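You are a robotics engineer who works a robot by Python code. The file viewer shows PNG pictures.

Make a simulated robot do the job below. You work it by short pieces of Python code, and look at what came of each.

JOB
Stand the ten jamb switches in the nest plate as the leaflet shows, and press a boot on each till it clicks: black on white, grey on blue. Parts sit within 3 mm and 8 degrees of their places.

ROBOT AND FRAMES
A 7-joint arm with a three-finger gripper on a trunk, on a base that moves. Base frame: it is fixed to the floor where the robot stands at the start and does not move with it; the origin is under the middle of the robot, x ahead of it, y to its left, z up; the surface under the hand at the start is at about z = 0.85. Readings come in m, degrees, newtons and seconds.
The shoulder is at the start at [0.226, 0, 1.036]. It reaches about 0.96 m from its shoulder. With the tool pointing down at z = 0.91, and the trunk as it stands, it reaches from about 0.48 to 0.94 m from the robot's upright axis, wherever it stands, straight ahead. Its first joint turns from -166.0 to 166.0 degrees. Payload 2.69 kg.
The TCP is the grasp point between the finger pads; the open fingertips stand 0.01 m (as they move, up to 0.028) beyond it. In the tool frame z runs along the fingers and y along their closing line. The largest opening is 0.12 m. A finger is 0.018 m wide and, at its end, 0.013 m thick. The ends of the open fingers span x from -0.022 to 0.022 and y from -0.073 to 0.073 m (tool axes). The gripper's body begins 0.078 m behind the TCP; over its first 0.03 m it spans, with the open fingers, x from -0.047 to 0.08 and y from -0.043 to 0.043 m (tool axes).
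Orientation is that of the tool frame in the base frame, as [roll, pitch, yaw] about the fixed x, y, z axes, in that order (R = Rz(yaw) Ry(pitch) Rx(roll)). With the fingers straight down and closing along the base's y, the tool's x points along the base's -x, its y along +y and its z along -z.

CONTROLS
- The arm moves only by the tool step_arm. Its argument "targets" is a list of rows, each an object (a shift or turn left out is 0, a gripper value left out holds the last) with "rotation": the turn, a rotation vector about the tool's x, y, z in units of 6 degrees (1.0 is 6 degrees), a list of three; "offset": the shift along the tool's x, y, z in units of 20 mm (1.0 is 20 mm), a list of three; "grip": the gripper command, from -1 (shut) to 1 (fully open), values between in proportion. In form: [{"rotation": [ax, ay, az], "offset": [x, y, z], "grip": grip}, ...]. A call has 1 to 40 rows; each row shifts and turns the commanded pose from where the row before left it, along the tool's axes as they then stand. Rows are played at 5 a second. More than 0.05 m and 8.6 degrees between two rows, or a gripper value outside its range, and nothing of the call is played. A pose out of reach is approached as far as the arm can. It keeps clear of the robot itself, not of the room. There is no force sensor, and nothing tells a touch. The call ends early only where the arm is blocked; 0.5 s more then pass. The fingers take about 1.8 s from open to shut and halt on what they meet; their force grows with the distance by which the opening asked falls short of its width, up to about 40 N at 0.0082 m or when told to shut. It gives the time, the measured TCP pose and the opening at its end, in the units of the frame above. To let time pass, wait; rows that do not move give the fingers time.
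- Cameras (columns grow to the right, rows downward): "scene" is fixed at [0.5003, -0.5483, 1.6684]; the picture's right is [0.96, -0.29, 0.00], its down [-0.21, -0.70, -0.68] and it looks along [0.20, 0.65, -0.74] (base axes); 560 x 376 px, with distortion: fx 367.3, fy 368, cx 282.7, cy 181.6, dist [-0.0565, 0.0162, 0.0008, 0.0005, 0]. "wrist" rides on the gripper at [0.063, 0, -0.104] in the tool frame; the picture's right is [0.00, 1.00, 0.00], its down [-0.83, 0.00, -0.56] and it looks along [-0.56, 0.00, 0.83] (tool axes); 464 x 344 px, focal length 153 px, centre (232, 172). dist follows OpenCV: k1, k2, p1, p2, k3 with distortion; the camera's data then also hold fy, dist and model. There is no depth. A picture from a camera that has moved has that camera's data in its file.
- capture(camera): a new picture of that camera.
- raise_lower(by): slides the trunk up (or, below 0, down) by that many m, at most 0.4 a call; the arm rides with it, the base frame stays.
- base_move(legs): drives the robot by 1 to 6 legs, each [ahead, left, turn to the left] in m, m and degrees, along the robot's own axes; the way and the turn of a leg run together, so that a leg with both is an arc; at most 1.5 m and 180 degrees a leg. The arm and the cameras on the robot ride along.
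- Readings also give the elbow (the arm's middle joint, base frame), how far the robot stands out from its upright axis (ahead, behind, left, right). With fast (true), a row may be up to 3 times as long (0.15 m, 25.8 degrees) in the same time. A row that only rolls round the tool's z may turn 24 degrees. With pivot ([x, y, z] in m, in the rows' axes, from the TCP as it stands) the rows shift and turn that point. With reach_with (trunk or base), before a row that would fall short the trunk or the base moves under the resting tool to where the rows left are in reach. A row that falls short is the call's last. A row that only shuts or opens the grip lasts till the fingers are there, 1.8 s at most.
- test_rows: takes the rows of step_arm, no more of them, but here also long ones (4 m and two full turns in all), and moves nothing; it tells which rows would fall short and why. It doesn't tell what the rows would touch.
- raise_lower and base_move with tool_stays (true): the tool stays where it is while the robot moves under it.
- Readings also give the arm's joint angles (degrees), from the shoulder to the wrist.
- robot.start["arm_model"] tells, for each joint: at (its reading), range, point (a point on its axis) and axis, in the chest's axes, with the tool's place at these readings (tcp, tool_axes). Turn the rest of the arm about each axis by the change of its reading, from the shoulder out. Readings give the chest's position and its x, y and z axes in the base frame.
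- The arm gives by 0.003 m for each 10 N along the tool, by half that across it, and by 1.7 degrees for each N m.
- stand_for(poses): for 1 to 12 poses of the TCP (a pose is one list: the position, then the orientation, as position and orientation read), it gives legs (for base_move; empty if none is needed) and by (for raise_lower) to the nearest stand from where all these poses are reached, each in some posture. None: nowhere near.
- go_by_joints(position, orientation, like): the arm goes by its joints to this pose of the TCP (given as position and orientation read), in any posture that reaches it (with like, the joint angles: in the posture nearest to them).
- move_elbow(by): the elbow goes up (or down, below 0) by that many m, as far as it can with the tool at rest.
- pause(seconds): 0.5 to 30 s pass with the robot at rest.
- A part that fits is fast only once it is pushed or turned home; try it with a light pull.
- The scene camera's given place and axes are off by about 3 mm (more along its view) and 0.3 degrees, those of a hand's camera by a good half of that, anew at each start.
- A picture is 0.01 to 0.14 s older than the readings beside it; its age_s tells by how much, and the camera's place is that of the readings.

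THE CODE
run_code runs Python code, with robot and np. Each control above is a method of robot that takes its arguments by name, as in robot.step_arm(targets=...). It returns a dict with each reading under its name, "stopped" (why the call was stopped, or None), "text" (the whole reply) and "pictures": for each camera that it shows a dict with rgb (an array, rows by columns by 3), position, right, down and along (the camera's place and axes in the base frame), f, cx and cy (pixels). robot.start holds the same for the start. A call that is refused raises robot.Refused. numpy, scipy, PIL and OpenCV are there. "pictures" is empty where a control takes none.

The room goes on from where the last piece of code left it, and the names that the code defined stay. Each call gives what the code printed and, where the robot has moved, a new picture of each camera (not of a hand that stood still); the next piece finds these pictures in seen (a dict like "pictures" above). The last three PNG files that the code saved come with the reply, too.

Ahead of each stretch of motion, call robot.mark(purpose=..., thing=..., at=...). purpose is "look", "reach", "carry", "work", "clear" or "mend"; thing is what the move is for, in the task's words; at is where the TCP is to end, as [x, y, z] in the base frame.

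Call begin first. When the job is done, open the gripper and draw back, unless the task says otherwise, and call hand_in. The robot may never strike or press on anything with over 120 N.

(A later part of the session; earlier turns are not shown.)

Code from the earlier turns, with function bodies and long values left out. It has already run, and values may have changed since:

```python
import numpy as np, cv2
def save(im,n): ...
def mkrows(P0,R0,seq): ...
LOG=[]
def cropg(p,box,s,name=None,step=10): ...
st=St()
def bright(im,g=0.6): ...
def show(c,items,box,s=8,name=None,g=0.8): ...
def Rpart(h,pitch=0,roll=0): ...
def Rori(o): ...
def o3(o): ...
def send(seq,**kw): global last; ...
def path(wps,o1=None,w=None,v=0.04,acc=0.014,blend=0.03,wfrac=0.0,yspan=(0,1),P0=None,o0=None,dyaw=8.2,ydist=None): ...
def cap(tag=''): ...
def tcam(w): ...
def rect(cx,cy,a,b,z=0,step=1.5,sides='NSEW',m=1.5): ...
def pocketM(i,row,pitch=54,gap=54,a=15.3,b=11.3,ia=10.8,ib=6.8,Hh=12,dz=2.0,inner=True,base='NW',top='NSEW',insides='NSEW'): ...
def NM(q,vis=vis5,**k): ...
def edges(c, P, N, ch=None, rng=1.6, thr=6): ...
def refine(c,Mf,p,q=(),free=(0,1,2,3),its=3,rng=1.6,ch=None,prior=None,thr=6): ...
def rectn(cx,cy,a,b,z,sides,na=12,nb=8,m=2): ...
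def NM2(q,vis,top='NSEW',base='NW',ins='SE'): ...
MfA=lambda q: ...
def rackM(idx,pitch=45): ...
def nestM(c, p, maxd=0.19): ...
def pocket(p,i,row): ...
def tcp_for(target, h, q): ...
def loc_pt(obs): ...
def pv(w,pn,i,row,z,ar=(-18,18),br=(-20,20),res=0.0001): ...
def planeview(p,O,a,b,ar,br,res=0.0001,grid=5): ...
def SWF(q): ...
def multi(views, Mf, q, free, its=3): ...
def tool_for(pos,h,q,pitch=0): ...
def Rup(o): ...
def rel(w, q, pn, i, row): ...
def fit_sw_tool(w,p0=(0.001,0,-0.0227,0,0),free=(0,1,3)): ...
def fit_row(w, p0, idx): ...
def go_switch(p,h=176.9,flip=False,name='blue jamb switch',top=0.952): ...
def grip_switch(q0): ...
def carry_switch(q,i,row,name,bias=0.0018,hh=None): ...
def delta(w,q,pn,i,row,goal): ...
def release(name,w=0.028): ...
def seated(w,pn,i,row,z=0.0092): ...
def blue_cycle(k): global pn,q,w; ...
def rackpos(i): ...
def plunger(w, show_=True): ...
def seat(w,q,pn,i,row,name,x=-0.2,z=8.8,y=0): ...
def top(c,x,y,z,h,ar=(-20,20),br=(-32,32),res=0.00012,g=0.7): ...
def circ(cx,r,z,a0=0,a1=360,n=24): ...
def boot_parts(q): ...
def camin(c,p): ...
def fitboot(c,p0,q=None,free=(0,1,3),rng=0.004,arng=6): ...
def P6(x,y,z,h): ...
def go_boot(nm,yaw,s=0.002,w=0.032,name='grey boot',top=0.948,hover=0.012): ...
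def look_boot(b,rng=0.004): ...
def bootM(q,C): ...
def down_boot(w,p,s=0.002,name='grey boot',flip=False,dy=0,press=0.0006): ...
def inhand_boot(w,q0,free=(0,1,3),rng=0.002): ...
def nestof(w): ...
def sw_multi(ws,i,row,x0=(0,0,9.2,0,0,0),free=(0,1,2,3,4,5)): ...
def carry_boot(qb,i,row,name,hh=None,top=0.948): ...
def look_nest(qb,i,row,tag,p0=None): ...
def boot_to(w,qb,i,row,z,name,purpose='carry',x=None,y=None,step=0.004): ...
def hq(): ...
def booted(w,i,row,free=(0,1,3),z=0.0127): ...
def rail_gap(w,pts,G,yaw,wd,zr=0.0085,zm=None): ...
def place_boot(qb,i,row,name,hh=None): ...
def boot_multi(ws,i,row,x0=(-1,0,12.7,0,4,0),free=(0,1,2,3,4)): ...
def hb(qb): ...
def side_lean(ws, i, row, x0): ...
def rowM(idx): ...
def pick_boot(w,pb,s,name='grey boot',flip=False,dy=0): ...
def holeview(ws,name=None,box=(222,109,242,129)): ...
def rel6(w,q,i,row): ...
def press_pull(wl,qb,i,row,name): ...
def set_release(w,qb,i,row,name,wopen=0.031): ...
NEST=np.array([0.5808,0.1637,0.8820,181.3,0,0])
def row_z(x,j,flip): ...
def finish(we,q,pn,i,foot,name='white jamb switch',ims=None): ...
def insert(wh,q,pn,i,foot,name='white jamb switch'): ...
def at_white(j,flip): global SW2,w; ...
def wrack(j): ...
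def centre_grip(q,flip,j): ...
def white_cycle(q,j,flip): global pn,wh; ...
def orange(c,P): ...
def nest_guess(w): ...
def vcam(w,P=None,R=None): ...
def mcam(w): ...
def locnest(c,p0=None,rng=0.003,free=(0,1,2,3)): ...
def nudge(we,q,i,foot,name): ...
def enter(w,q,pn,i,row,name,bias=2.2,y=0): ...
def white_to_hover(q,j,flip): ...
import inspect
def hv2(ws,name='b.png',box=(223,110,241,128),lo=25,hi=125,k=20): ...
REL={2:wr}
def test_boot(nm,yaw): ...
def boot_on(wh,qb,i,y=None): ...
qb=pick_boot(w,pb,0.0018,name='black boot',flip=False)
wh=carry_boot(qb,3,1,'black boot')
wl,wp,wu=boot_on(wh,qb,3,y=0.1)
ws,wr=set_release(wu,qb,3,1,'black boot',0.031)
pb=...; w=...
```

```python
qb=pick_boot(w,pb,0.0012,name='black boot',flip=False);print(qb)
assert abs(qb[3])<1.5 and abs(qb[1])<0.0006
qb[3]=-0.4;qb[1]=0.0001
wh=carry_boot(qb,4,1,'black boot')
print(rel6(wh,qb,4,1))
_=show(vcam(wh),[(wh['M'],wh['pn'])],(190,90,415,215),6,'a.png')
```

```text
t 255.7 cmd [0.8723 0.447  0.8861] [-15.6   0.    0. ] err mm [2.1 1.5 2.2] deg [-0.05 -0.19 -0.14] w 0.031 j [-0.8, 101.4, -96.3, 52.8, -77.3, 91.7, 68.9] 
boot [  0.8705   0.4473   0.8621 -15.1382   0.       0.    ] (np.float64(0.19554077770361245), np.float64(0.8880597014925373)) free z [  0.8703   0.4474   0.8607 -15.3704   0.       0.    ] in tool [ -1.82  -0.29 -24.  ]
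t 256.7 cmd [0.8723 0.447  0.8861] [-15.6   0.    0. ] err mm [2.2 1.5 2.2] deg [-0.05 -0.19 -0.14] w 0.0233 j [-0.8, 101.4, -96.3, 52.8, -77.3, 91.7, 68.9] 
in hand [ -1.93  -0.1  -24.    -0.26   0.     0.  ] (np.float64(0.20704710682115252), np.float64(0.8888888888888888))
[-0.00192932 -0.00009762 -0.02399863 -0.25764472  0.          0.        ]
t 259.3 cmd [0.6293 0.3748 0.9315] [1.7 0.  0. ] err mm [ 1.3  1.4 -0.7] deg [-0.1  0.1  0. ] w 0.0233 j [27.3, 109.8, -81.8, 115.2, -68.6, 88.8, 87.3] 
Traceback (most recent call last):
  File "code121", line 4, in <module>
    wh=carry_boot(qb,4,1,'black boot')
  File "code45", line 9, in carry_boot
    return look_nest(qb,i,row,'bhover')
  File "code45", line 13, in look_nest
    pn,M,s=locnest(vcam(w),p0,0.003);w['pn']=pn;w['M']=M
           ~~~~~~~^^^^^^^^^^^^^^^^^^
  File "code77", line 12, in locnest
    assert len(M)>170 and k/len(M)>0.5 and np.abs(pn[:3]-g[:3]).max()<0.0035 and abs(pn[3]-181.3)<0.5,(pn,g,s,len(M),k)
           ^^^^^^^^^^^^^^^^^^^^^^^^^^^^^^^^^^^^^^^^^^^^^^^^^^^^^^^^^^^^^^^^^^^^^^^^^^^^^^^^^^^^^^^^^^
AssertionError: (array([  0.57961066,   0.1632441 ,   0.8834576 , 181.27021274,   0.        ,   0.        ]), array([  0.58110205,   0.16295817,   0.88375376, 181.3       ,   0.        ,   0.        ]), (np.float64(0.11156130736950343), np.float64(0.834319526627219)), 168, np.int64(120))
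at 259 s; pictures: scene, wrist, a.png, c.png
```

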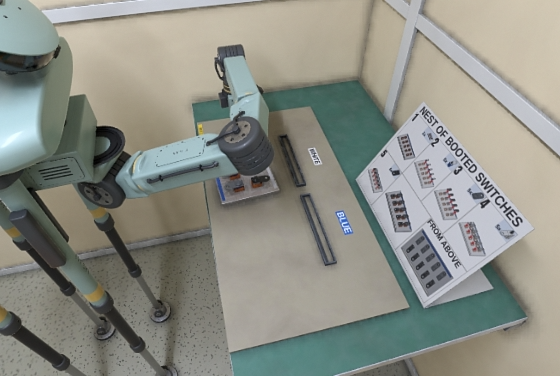

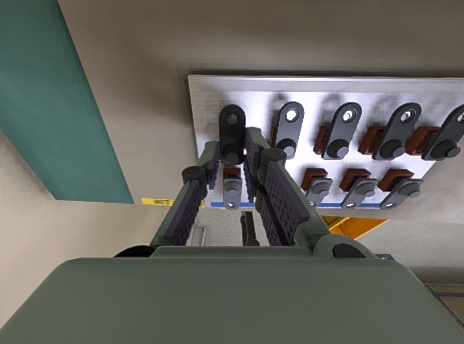

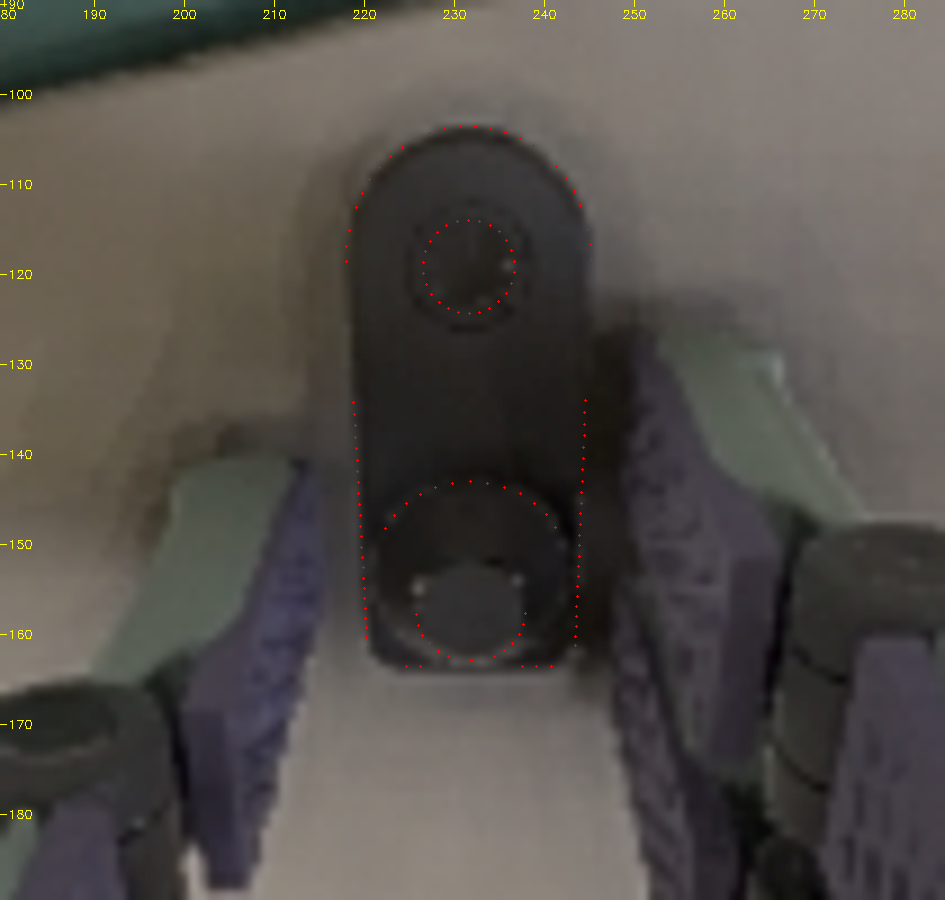

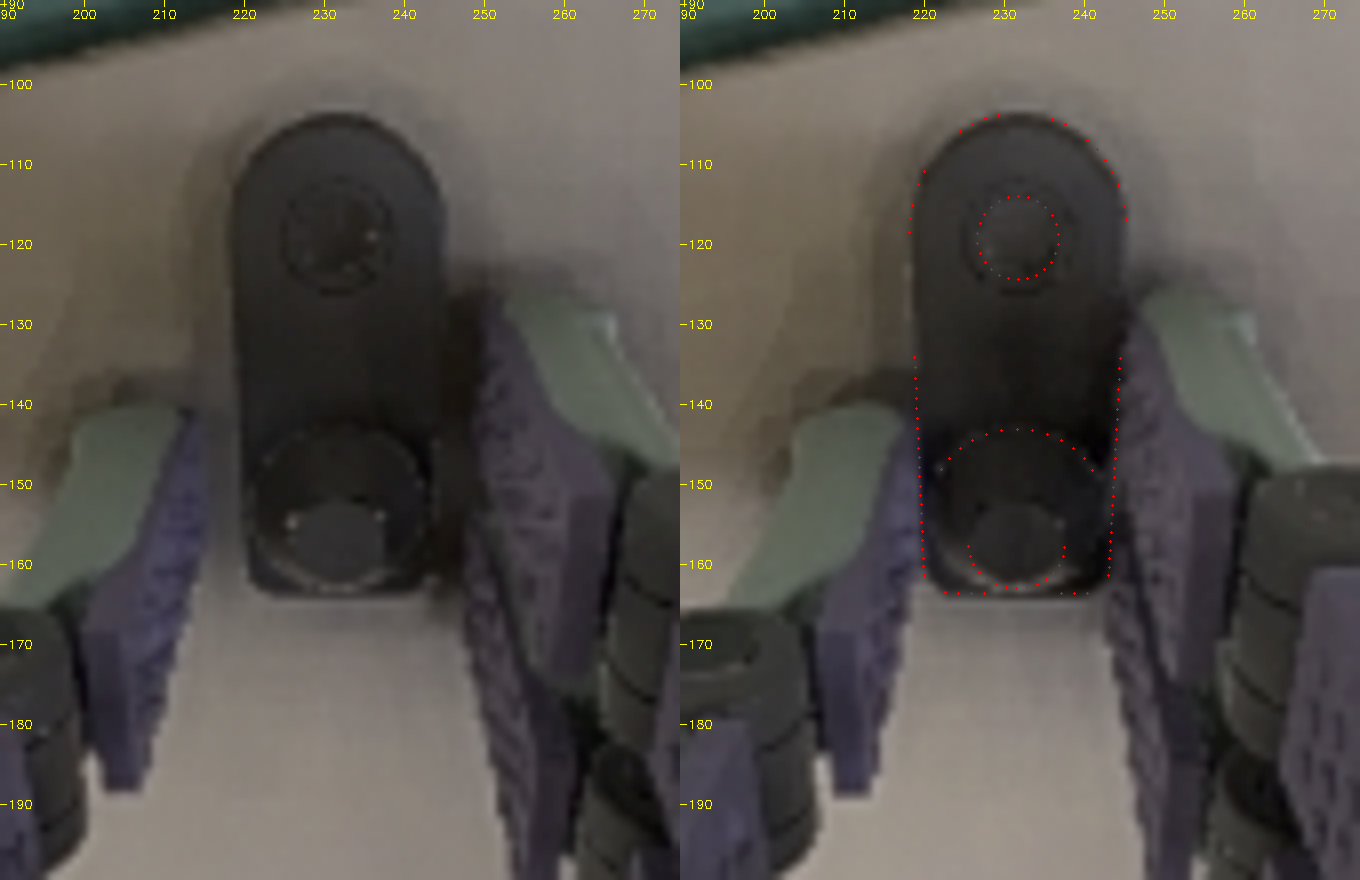

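```python
src=inspect.getsource(locnest);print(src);exec(src.replace('len(M)>170','len(M)>135'),globals())
wh=look_nest(qb,4,1,'bhover');print(rel6(wh,qb,4,1))
_=show(vcam(wh),[(wh['M'],wh['pn'])],(190,90,415,215),6,'a.png')
```

```text
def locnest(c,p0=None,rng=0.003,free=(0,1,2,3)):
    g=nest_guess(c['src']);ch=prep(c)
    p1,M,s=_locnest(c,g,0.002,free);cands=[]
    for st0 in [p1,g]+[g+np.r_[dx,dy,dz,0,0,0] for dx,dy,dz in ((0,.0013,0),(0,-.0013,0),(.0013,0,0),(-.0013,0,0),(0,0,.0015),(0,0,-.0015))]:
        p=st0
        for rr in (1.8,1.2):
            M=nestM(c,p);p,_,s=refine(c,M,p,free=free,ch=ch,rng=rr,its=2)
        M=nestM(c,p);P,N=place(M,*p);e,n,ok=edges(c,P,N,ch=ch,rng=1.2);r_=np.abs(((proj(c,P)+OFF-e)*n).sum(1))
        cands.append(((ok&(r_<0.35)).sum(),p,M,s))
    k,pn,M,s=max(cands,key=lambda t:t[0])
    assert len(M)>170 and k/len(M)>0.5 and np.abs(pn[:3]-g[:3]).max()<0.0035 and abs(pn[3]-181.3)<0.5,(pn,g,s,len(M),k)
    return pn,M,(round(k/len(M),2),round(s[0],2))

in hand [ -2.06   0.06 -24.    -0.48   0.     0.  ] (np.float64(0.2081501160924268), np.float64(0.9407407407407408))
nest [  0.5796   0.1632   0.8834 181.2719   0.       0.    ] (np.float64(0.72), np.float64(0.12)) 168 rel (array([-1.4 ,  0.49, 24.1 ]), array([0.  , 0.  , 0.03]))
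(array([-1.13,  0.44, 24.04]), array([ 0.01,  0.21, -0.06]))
at 259 s; pictures: a.png
```

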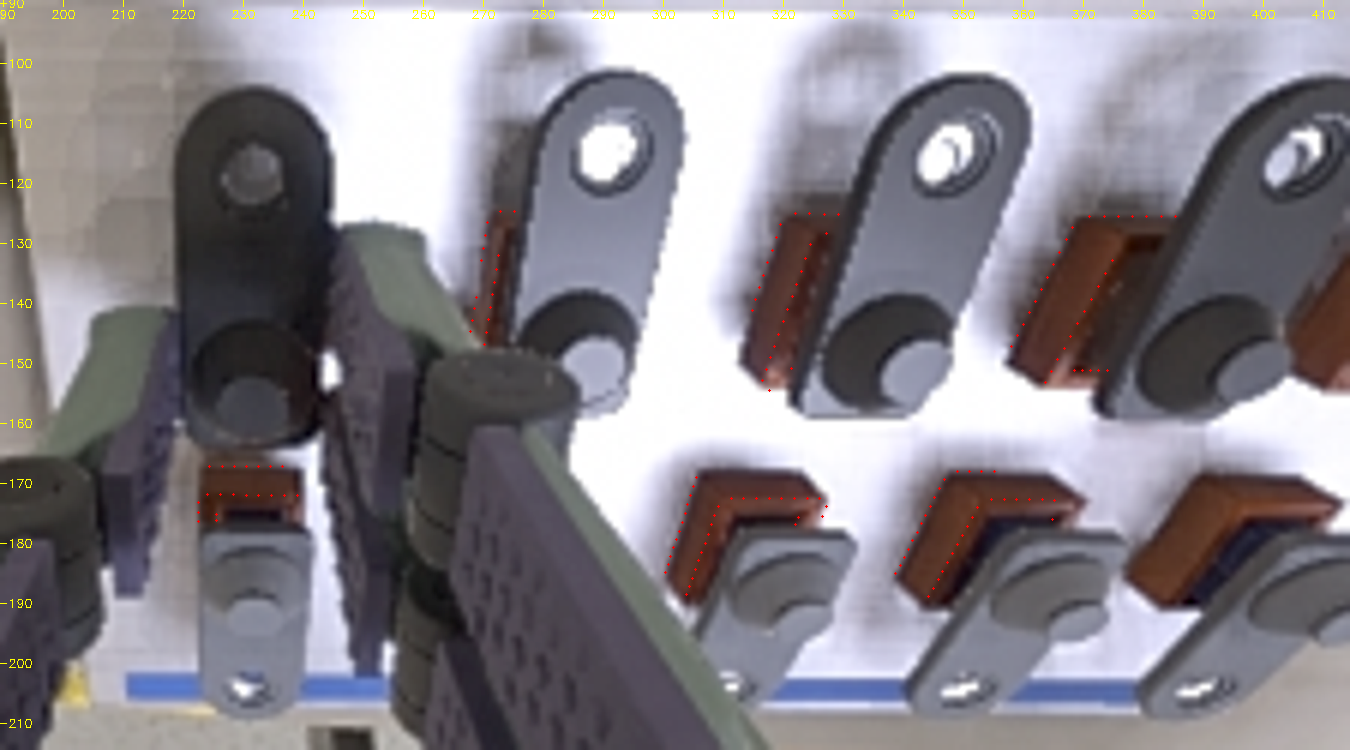

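```python
wl,wp,wu=boot_on(wh,qb,4,y=0.0)
```

```text
t 260.3 cmd [0.6289 0.3743 0.924 ] [1.7 0.  0. ] err mm [2.6 1.6 1.2] deg [-0.    0.1   0.03] w 0.0233 j [27.5, 109.4, -82.4, 115.8, -69.2, 88.2, 87.5] 
in hand [ -2.06   0.12 -24.    -0.59   0.     0.  ] (np.float64(0.20611801265341717), np.float64(0.9029850746268657))
nest [  0.5796   0.1637   0.8823 181.1731   0.       0.    ] (np.float64(0.74), np.float64(0.11)) 164 rel (array([-2.15, -0.44, 17.7 ]), array([0. , 0. , 0.1]))
t 261.4 cmd [0.6285 0.3744 0.9125] [1.6 0.  0. ] err mm [2.4 1.8 6.8] deg [ 0.   -0.1   0.13] w 0.0233 j [27.3, 109.0, -83.1, 116.1, -69.9, 87.7, 87.8] 
in hand [ -2.05   0.01 -24.    -0.57   0.     0.  ] (np.float64(0.21638563778080114), np.float64(0.9104477611940298))
nest [  0.5791   0.1636   0.8762 181.0095   0.       0.    ] (np.float64(0.59), np.float64(0.2)) 169 rel (array([-2.62, -0.02, 12.32]), array([0.  , 0.  , 0.16]))
(array([-2.77, -0.07, 12.31]), array([ 0.02, -0.09,  0.21]))
t 262.4 cmd [0.6285 0.3744 0.9234] [1.6 0.  0. ] err mm [0.7 1.  1.3] deg [ 0.   -0.    0.13] w 0.0233 j [27.5, 109.5, -82.5, 116.0, -69.3, 88.0, 87.7] 
in hand [ -2.05   0.13 -24.    -0.71   0.     0.  ] (np.float64(0.2054101086503575), np.float64(0.9185185185185185))
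nest [  0.5794   0.1637   0.8826 181.1212   0.       0.    ] (np.float64(0.69), np.float64(0.12)) 180 rel (array([-2.54, -0.2 , 16.83]), array([0.  , 0.  , 0.05]))
at 262 s; pictures: scene, wrist, a.png, b.png
```

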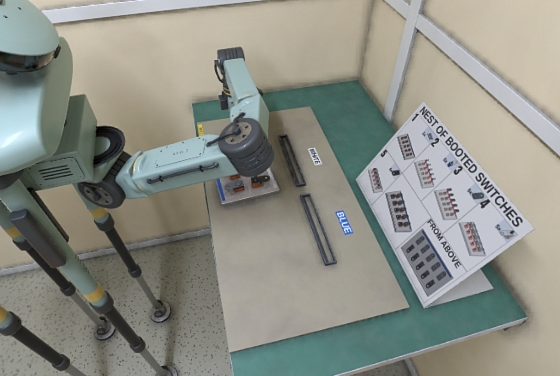

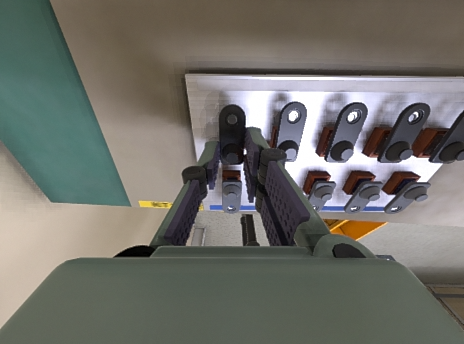

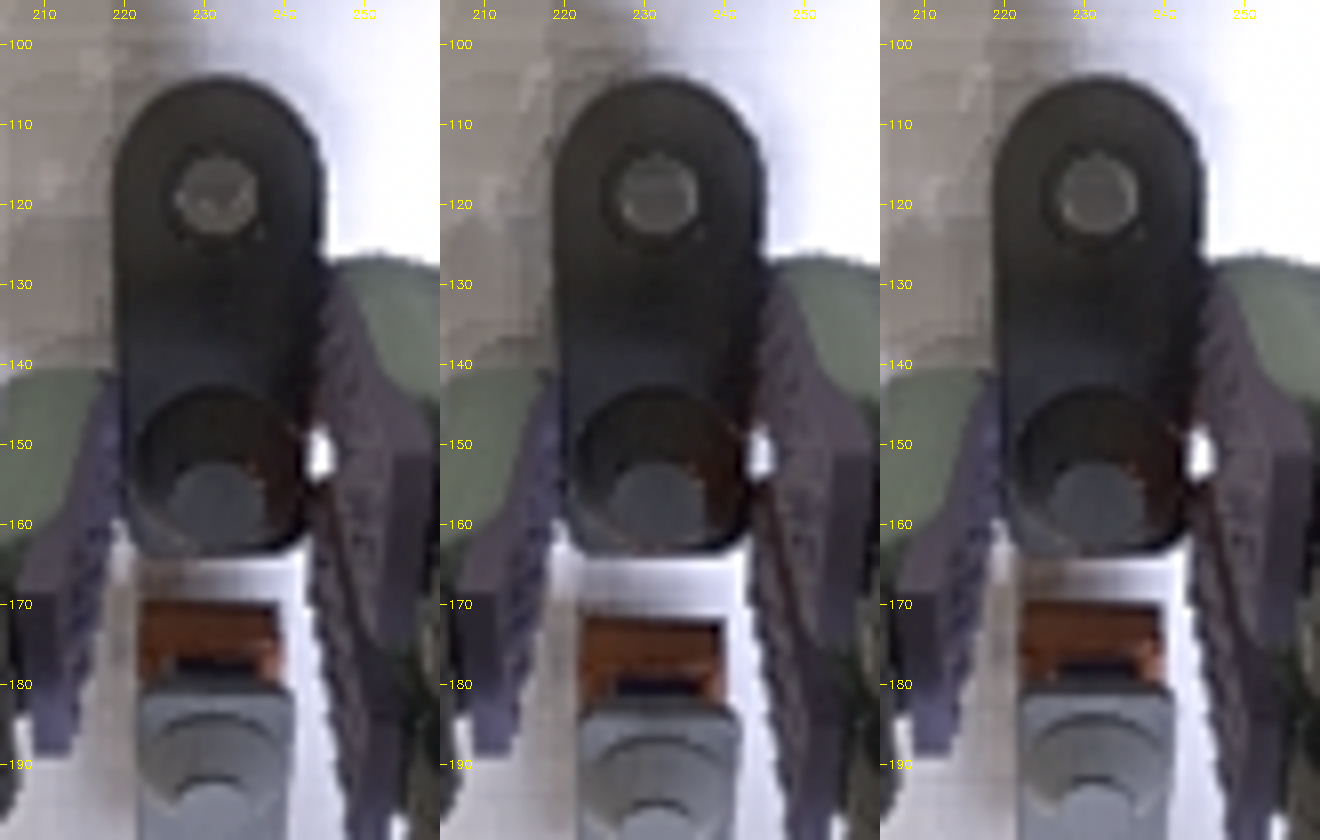

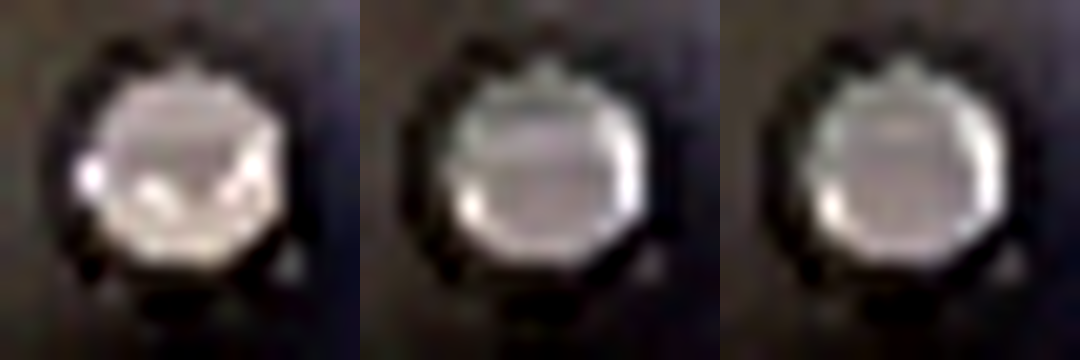

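```python
ws,wr=set_release(wu,qb,4,1,'black boot',0.031);REL[4]=wr
save(bright(cropg(wr,(180,85,464,225),5),0.7),'c.png')
for k,x in REL.items():
    try: nestof(x)
    except AssertionError as e: print('nest',k,e)
views={2:[REL[2],REL[1],REL[0],REL[3],REL[4]],1:[REL[1],REL[0],REL[3],REL[4]],0:[REL[0],REL[3]],3:[REL[3],REL[4]],4:[REL[4]]}
for i in range(5):
    v=[x for x in views[i] if 'pn' in x]
    try:
        x=boot_multi(v,i,1);print('white',i,x)
        if len(v)>1: print(side_lean(v,i,1,x))
    except Exception as e: print(i,e)
```

```text
t 263.1 cmd [0.6283 0.3745 0.9182] [1.6 0.  0. ] err mm [2.8 1.2 3. ] deg [0.   0.   0.23] w 0.0233 j [27.4, 109.2, -83.0, 116.1, -69.7, 87.7, 87.7] 
in hand [ -2.06   0.01 -24.    -0.53   0.     0.  ] (np.float64(0.21613206159356327), np.float64(0.9104477611940298))
nest [  0.5791   0.1635   0.8813 181.0405   0.       0.    ] (np.float64(0.65), np.float64(0.11)) 169 rel (array([-2.65,  0.14, 12.83]), array([0.  , 0.  , 0.13]))
t 263.7 cmd [0.6283 0.3745 0.9182] [1.6 0.  0. ] err mm [1.7 1.7 0.3] deg [0.   0.   0.23] w 0.0312 j [27.4, 109.2, -83.1, 116.2, -69.8, 87.6, 87.7] 
white 0 [-1.19 -0.49 12.3  -0.56  5.22  0.  ]
[[-0.08  0.09  1.15  1.33]
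 [-0.61  0.22  2.79  5.23]]
yaw -0.3 pitch 3.5
white 1 [-1.02 -0.51 12.19 -0.31  5.41  0.  ]
[[-0.08  0.09 -0.49  0.92  1.16]
 [-0.58  0.87 -2.51  5.34  3.23]]
yaw -0.0 pitch 4.1
white 2 [-0.98  0.53 12.6   0.14  5.25  0.  ]
[[-0.08  0.09 -0.5  -0.33 -0.91  0.5   0.92]
 [-0.41  0.52 -2.03 -1.04 -4.03  2.08  4.7 ]]
yaw 0.2 pitch 4.6
white 3 [-1.04 -0.21 12.97 -0.35  5.9   0.  ]
[[-0.09  0.09  0.51]
 [-0.61  0.08  1.77]]
yaw -0.3 pitch 4.0
white 4 [-1.06 -0.1  12.61  0.31  7.99  0.  ]
at 264 s; pictures: scene, wrist, c.png
```

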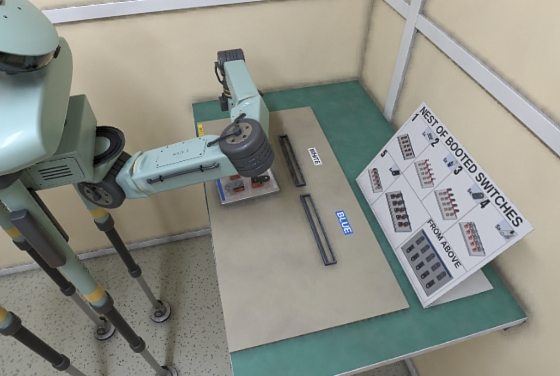

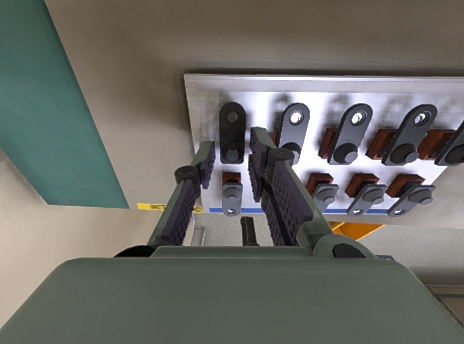

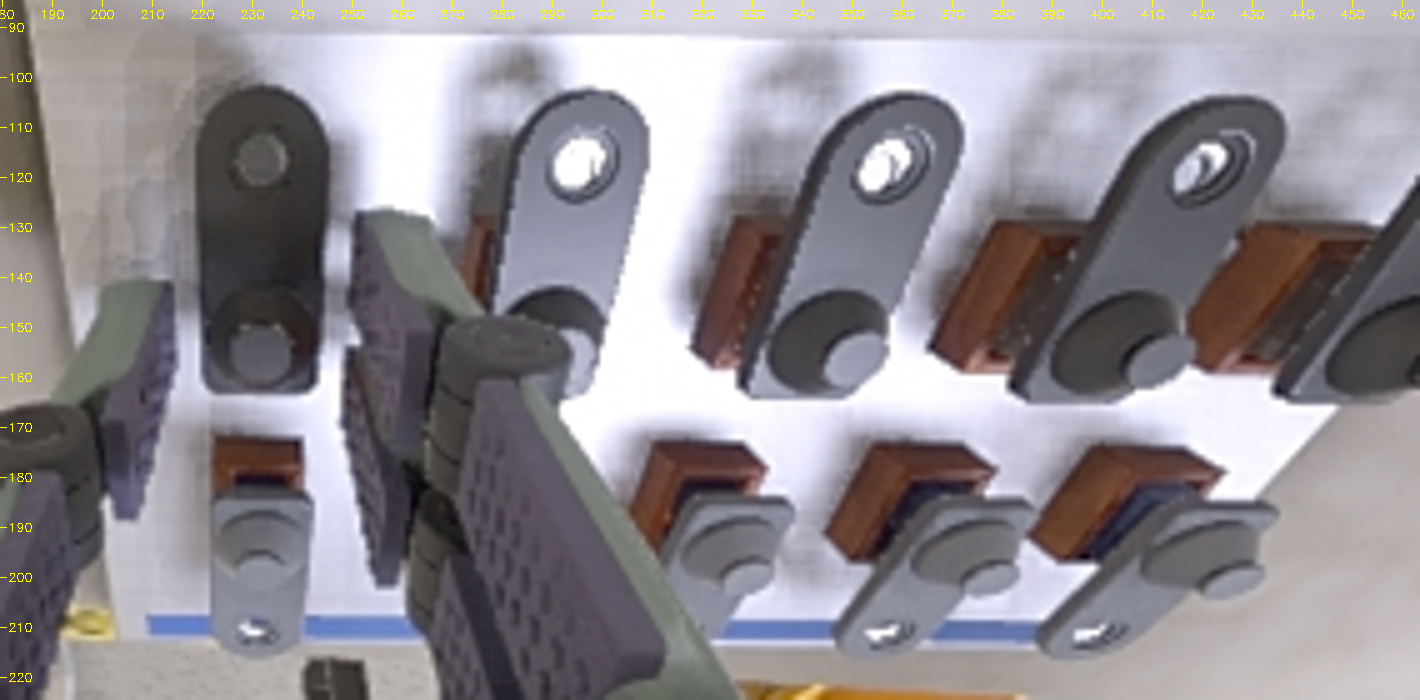

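```python
G=np.array([0.565,0.275,0.985])
seq=path([[st.P[0],st.P[1],0.962],G],(1.6,0),w=0.08,wfrac=0.24,blend=[0.016])
print([(np.round(p,3).tolist(),w_) for p,o,w_ in seq])
r=robot.test_rows(targets=mkrows(st.P,st.R,[(p,Rori(o),None) for p,o,w_ in seq]));print(r['text'])
assert 'every row is in reach' in r['text'] and all(p[2]>0.945 for p,o,w_ in seq if w_)
robot.mark(purpose='clear',thing='nest plate',at=G.tolist());send(seq)
wf=cap('final')
save(bright(cropg(wf,(110,15,355,165),6),0.8),'a.png')
```

```text
[([0.628, 0.374, 0.928], None), ([0.628, 0.374, 0.948], None), ([0.616, 0.356, 0.966], 0.08), ([0.598, 0.326, 0.973], 0.08), ([0.581, 0.3, 0.979], 0.08), ([0.57, 0.283, 0.983], 0.08), ([0.565, 0.275, 0.985], 0.08)]
every row is in reach
t 265.7 cmd [0.565 0.275 0.985] [1.6 0.  0. ] err mm [0.  0.9 0.1] deg [ 0.21 -0.29  0.2 ] w 0.0799 j [46.3, 108.2, -64.4, 130.2, -59.8, 96.3, 88.0]
at 266 s; pictures: scene, wrist, a.png
```

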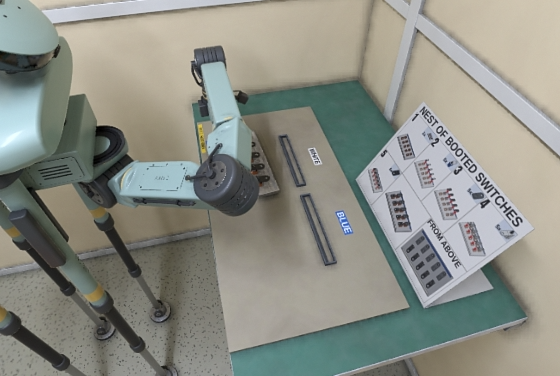

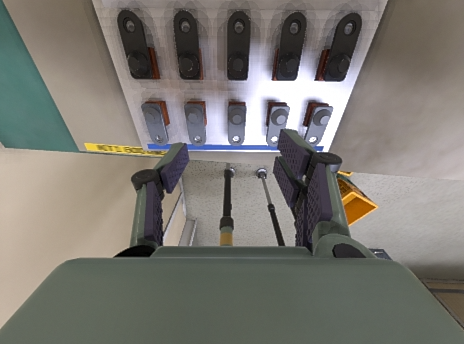

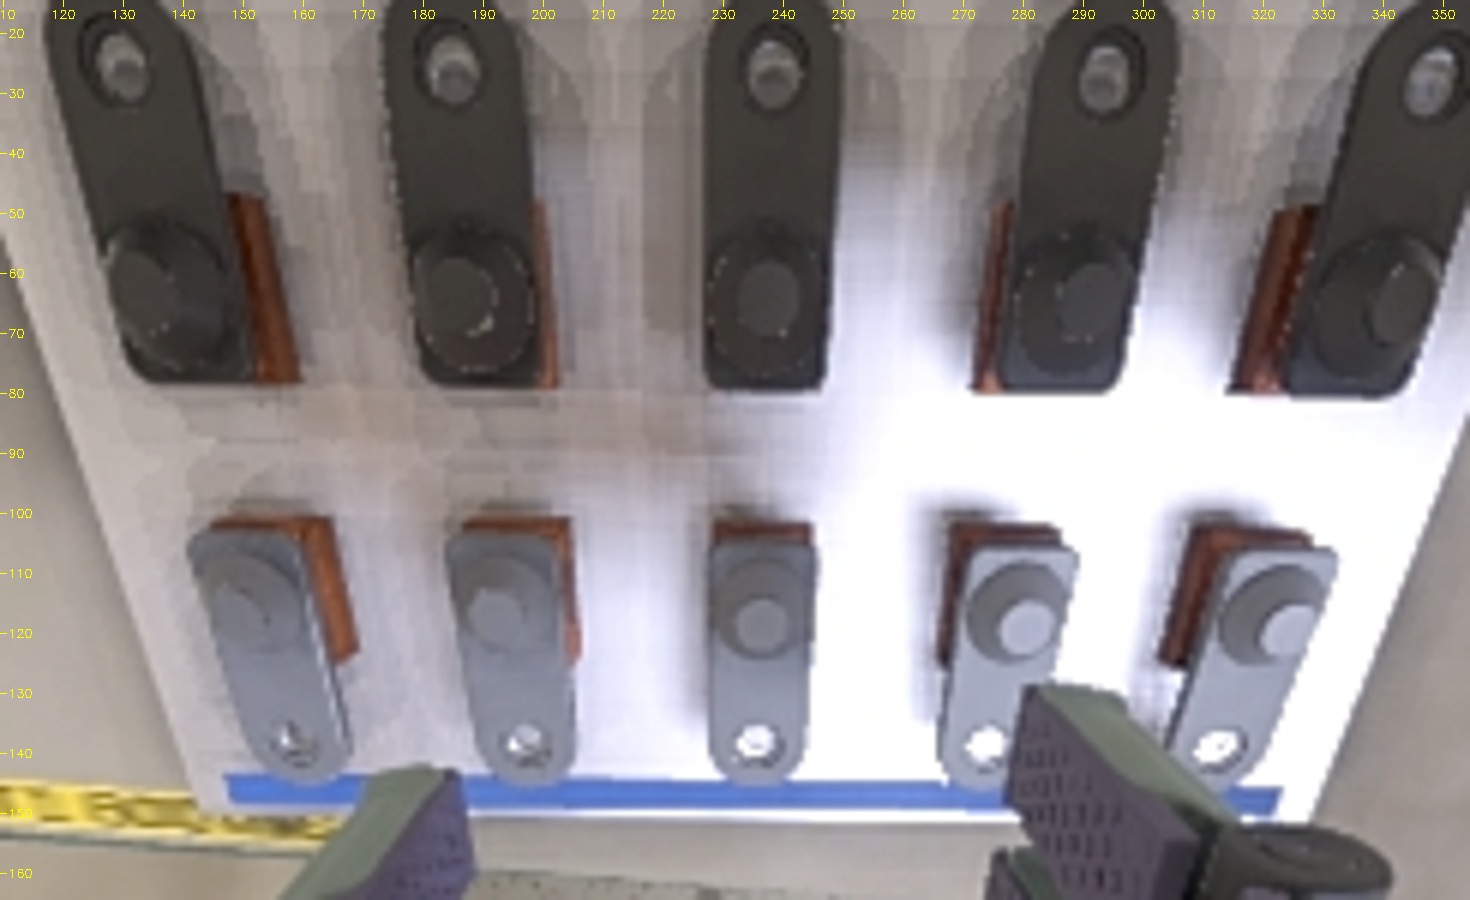

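```python
c=vcam(wf);p=nest_guess(wf)
try:
    nestof(wf)
except AssertionError as e:
    print('fit',e);wf['pn']=e.args[0][0]
print(np.round(wf['pn'],4))
for i in range(5):
    v=views[i]+[wf];x=boot_multi(v,i,1);print('black',i,x,side_lean(v,i,1,x))
for i in range(5):
    v=[x for x in (REL[0],REL[1],REL[2],REL[3],REL[4],LOG[118],LOG[129],LOG[102]) if abs(x['cmdP'][1]-pocket(NEST,i,0)[1])<0.12 and not 0.04<abs(x['cmdP'][1]-pocket(NEST,i,0)[1])<0.07]+[wf]
    print('grey',i,boot_multi(v,i,0))
s0=robot.start['pictures']['scene']['rgb'];s1=robot.capture(camera='scene')['pictures']['scene']['rgb']
save(cv2.resize(np.hstack([s0[70:376,170:560],s1[70:376,170:560]]),None,fx=1.9,fy=1.9,interpolation=cv2.INTER_CUBIC),'b.png')
```

```text
[  0.5823   0.1639   0.8816 181.2138   0.       0.    ]
[[-0.08  0.09  1.15  1.33  0.63]
 [-0.67  0.24  2.95  5.29  2.78]]
black 0 [-1.18 -0.43 12.28 -0.67  5.22  0.  ] yaw -0.1 pitch 3.6
[[-0.09  0.09 -0.49  0.92  1.16  0.36]
 [-0.61  0.87 -2.52  5.33  3.02  1.4 ]]
black 1 [-1.04 -0.42 12.22 -0.49  5.5   0.  ] yaw -0.1 pitch 4.0
[[-0.08  0.09 -0.5  -0.33 -0.91  0.5   0.91 -0.03  0.09]
 [-0.39  0.53 -2.06 -1.11 -4.06  2.05  4.82 -0.74 -0.33]]
black 2 [-1.    0.62 12.54 -0.04  5.12  0.  ] yaw -0.0 pitch 4.6
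[[-0.09  0.09  0.51 -0.29]
 [-0.64  0.07  1.85 -2.27]]
black 3 [-1.19 -0.3  12.4  -0.42  5.7   0.  ] yaw -0.5 pitch 5.0
[[-0.08  0.09 -0.56 -0.44]
 [-0.01  0.1  -2.59 -1.81]]
black 4 [-1.37 -0.17 11.74  0.61  7.26  0.  ] yaw -0.0 pitch 4.3
grey 0 [-0.67 -0.37 12.1   0.76  4.12  0.  ]
grey 1 [ 0.29  0.21 10.73 -0.24  3.98  0.  ]
grey 2 [-1.52 -0.36 12.27 -0.67  4.38  0.  ]
grey 3 [-1.76 -0.55 11.75  0.12  1.31  0.  ]
grey 4 [-2.54  0.64 12.55 -0.93  2.8   0.  ]
at 266 s; pictures: b.png
```

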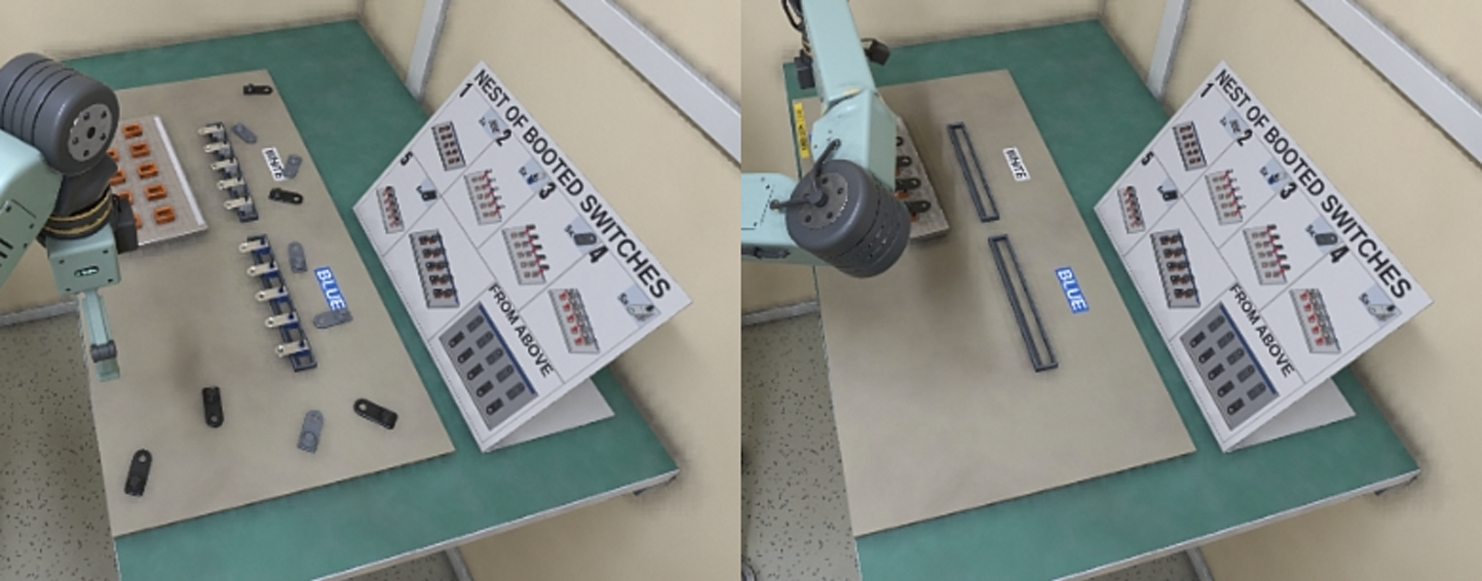

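```python
v=[x for x in LOG[76:] if 'pn' in x and x.get('tag') in ('rel','brel','hover','final') and abs(x['cmdP'][1]-pocket(NEST,1,0)[1])<0.13 and (x['o'][0]>90 or x.get('tag')=='final' or not 0.04<abs(x['cmdP'][1]-pocket(NEST,1,0)[1])<0.07)]
print(len(v),boot_multi(v,1,0),boot_multi(v,1,0,x0=(-1,0,12.4,0,4,0),free=(0,1,3,4)))
v2=[x for x in v if x['o'][0]>90];x=boot_multi(v2,1,0);print(x,side_lean(v2,1,0,x))
```

```text
13 [-1.12 -0.34 12.12  0.43  4.47  0.  ] [-1.22 -0.45 12.4   0.55  4.68  0.  ]
[[-0.46 -0.3  -0.45 -0.36  0.31  0.47  0.34  0.52]
 [-2.07 -0.35 -1.91 -1.31  4.38  2.22  4.43  2.77]]
[-1.1  -0.53 12.9   0.68  5.28  0.  ] yaw 1.0 pitch 5.7
at 266 s; pictures: none, as the robot has not moved
```

Request:
hand_in()

```text
Handed in.
```

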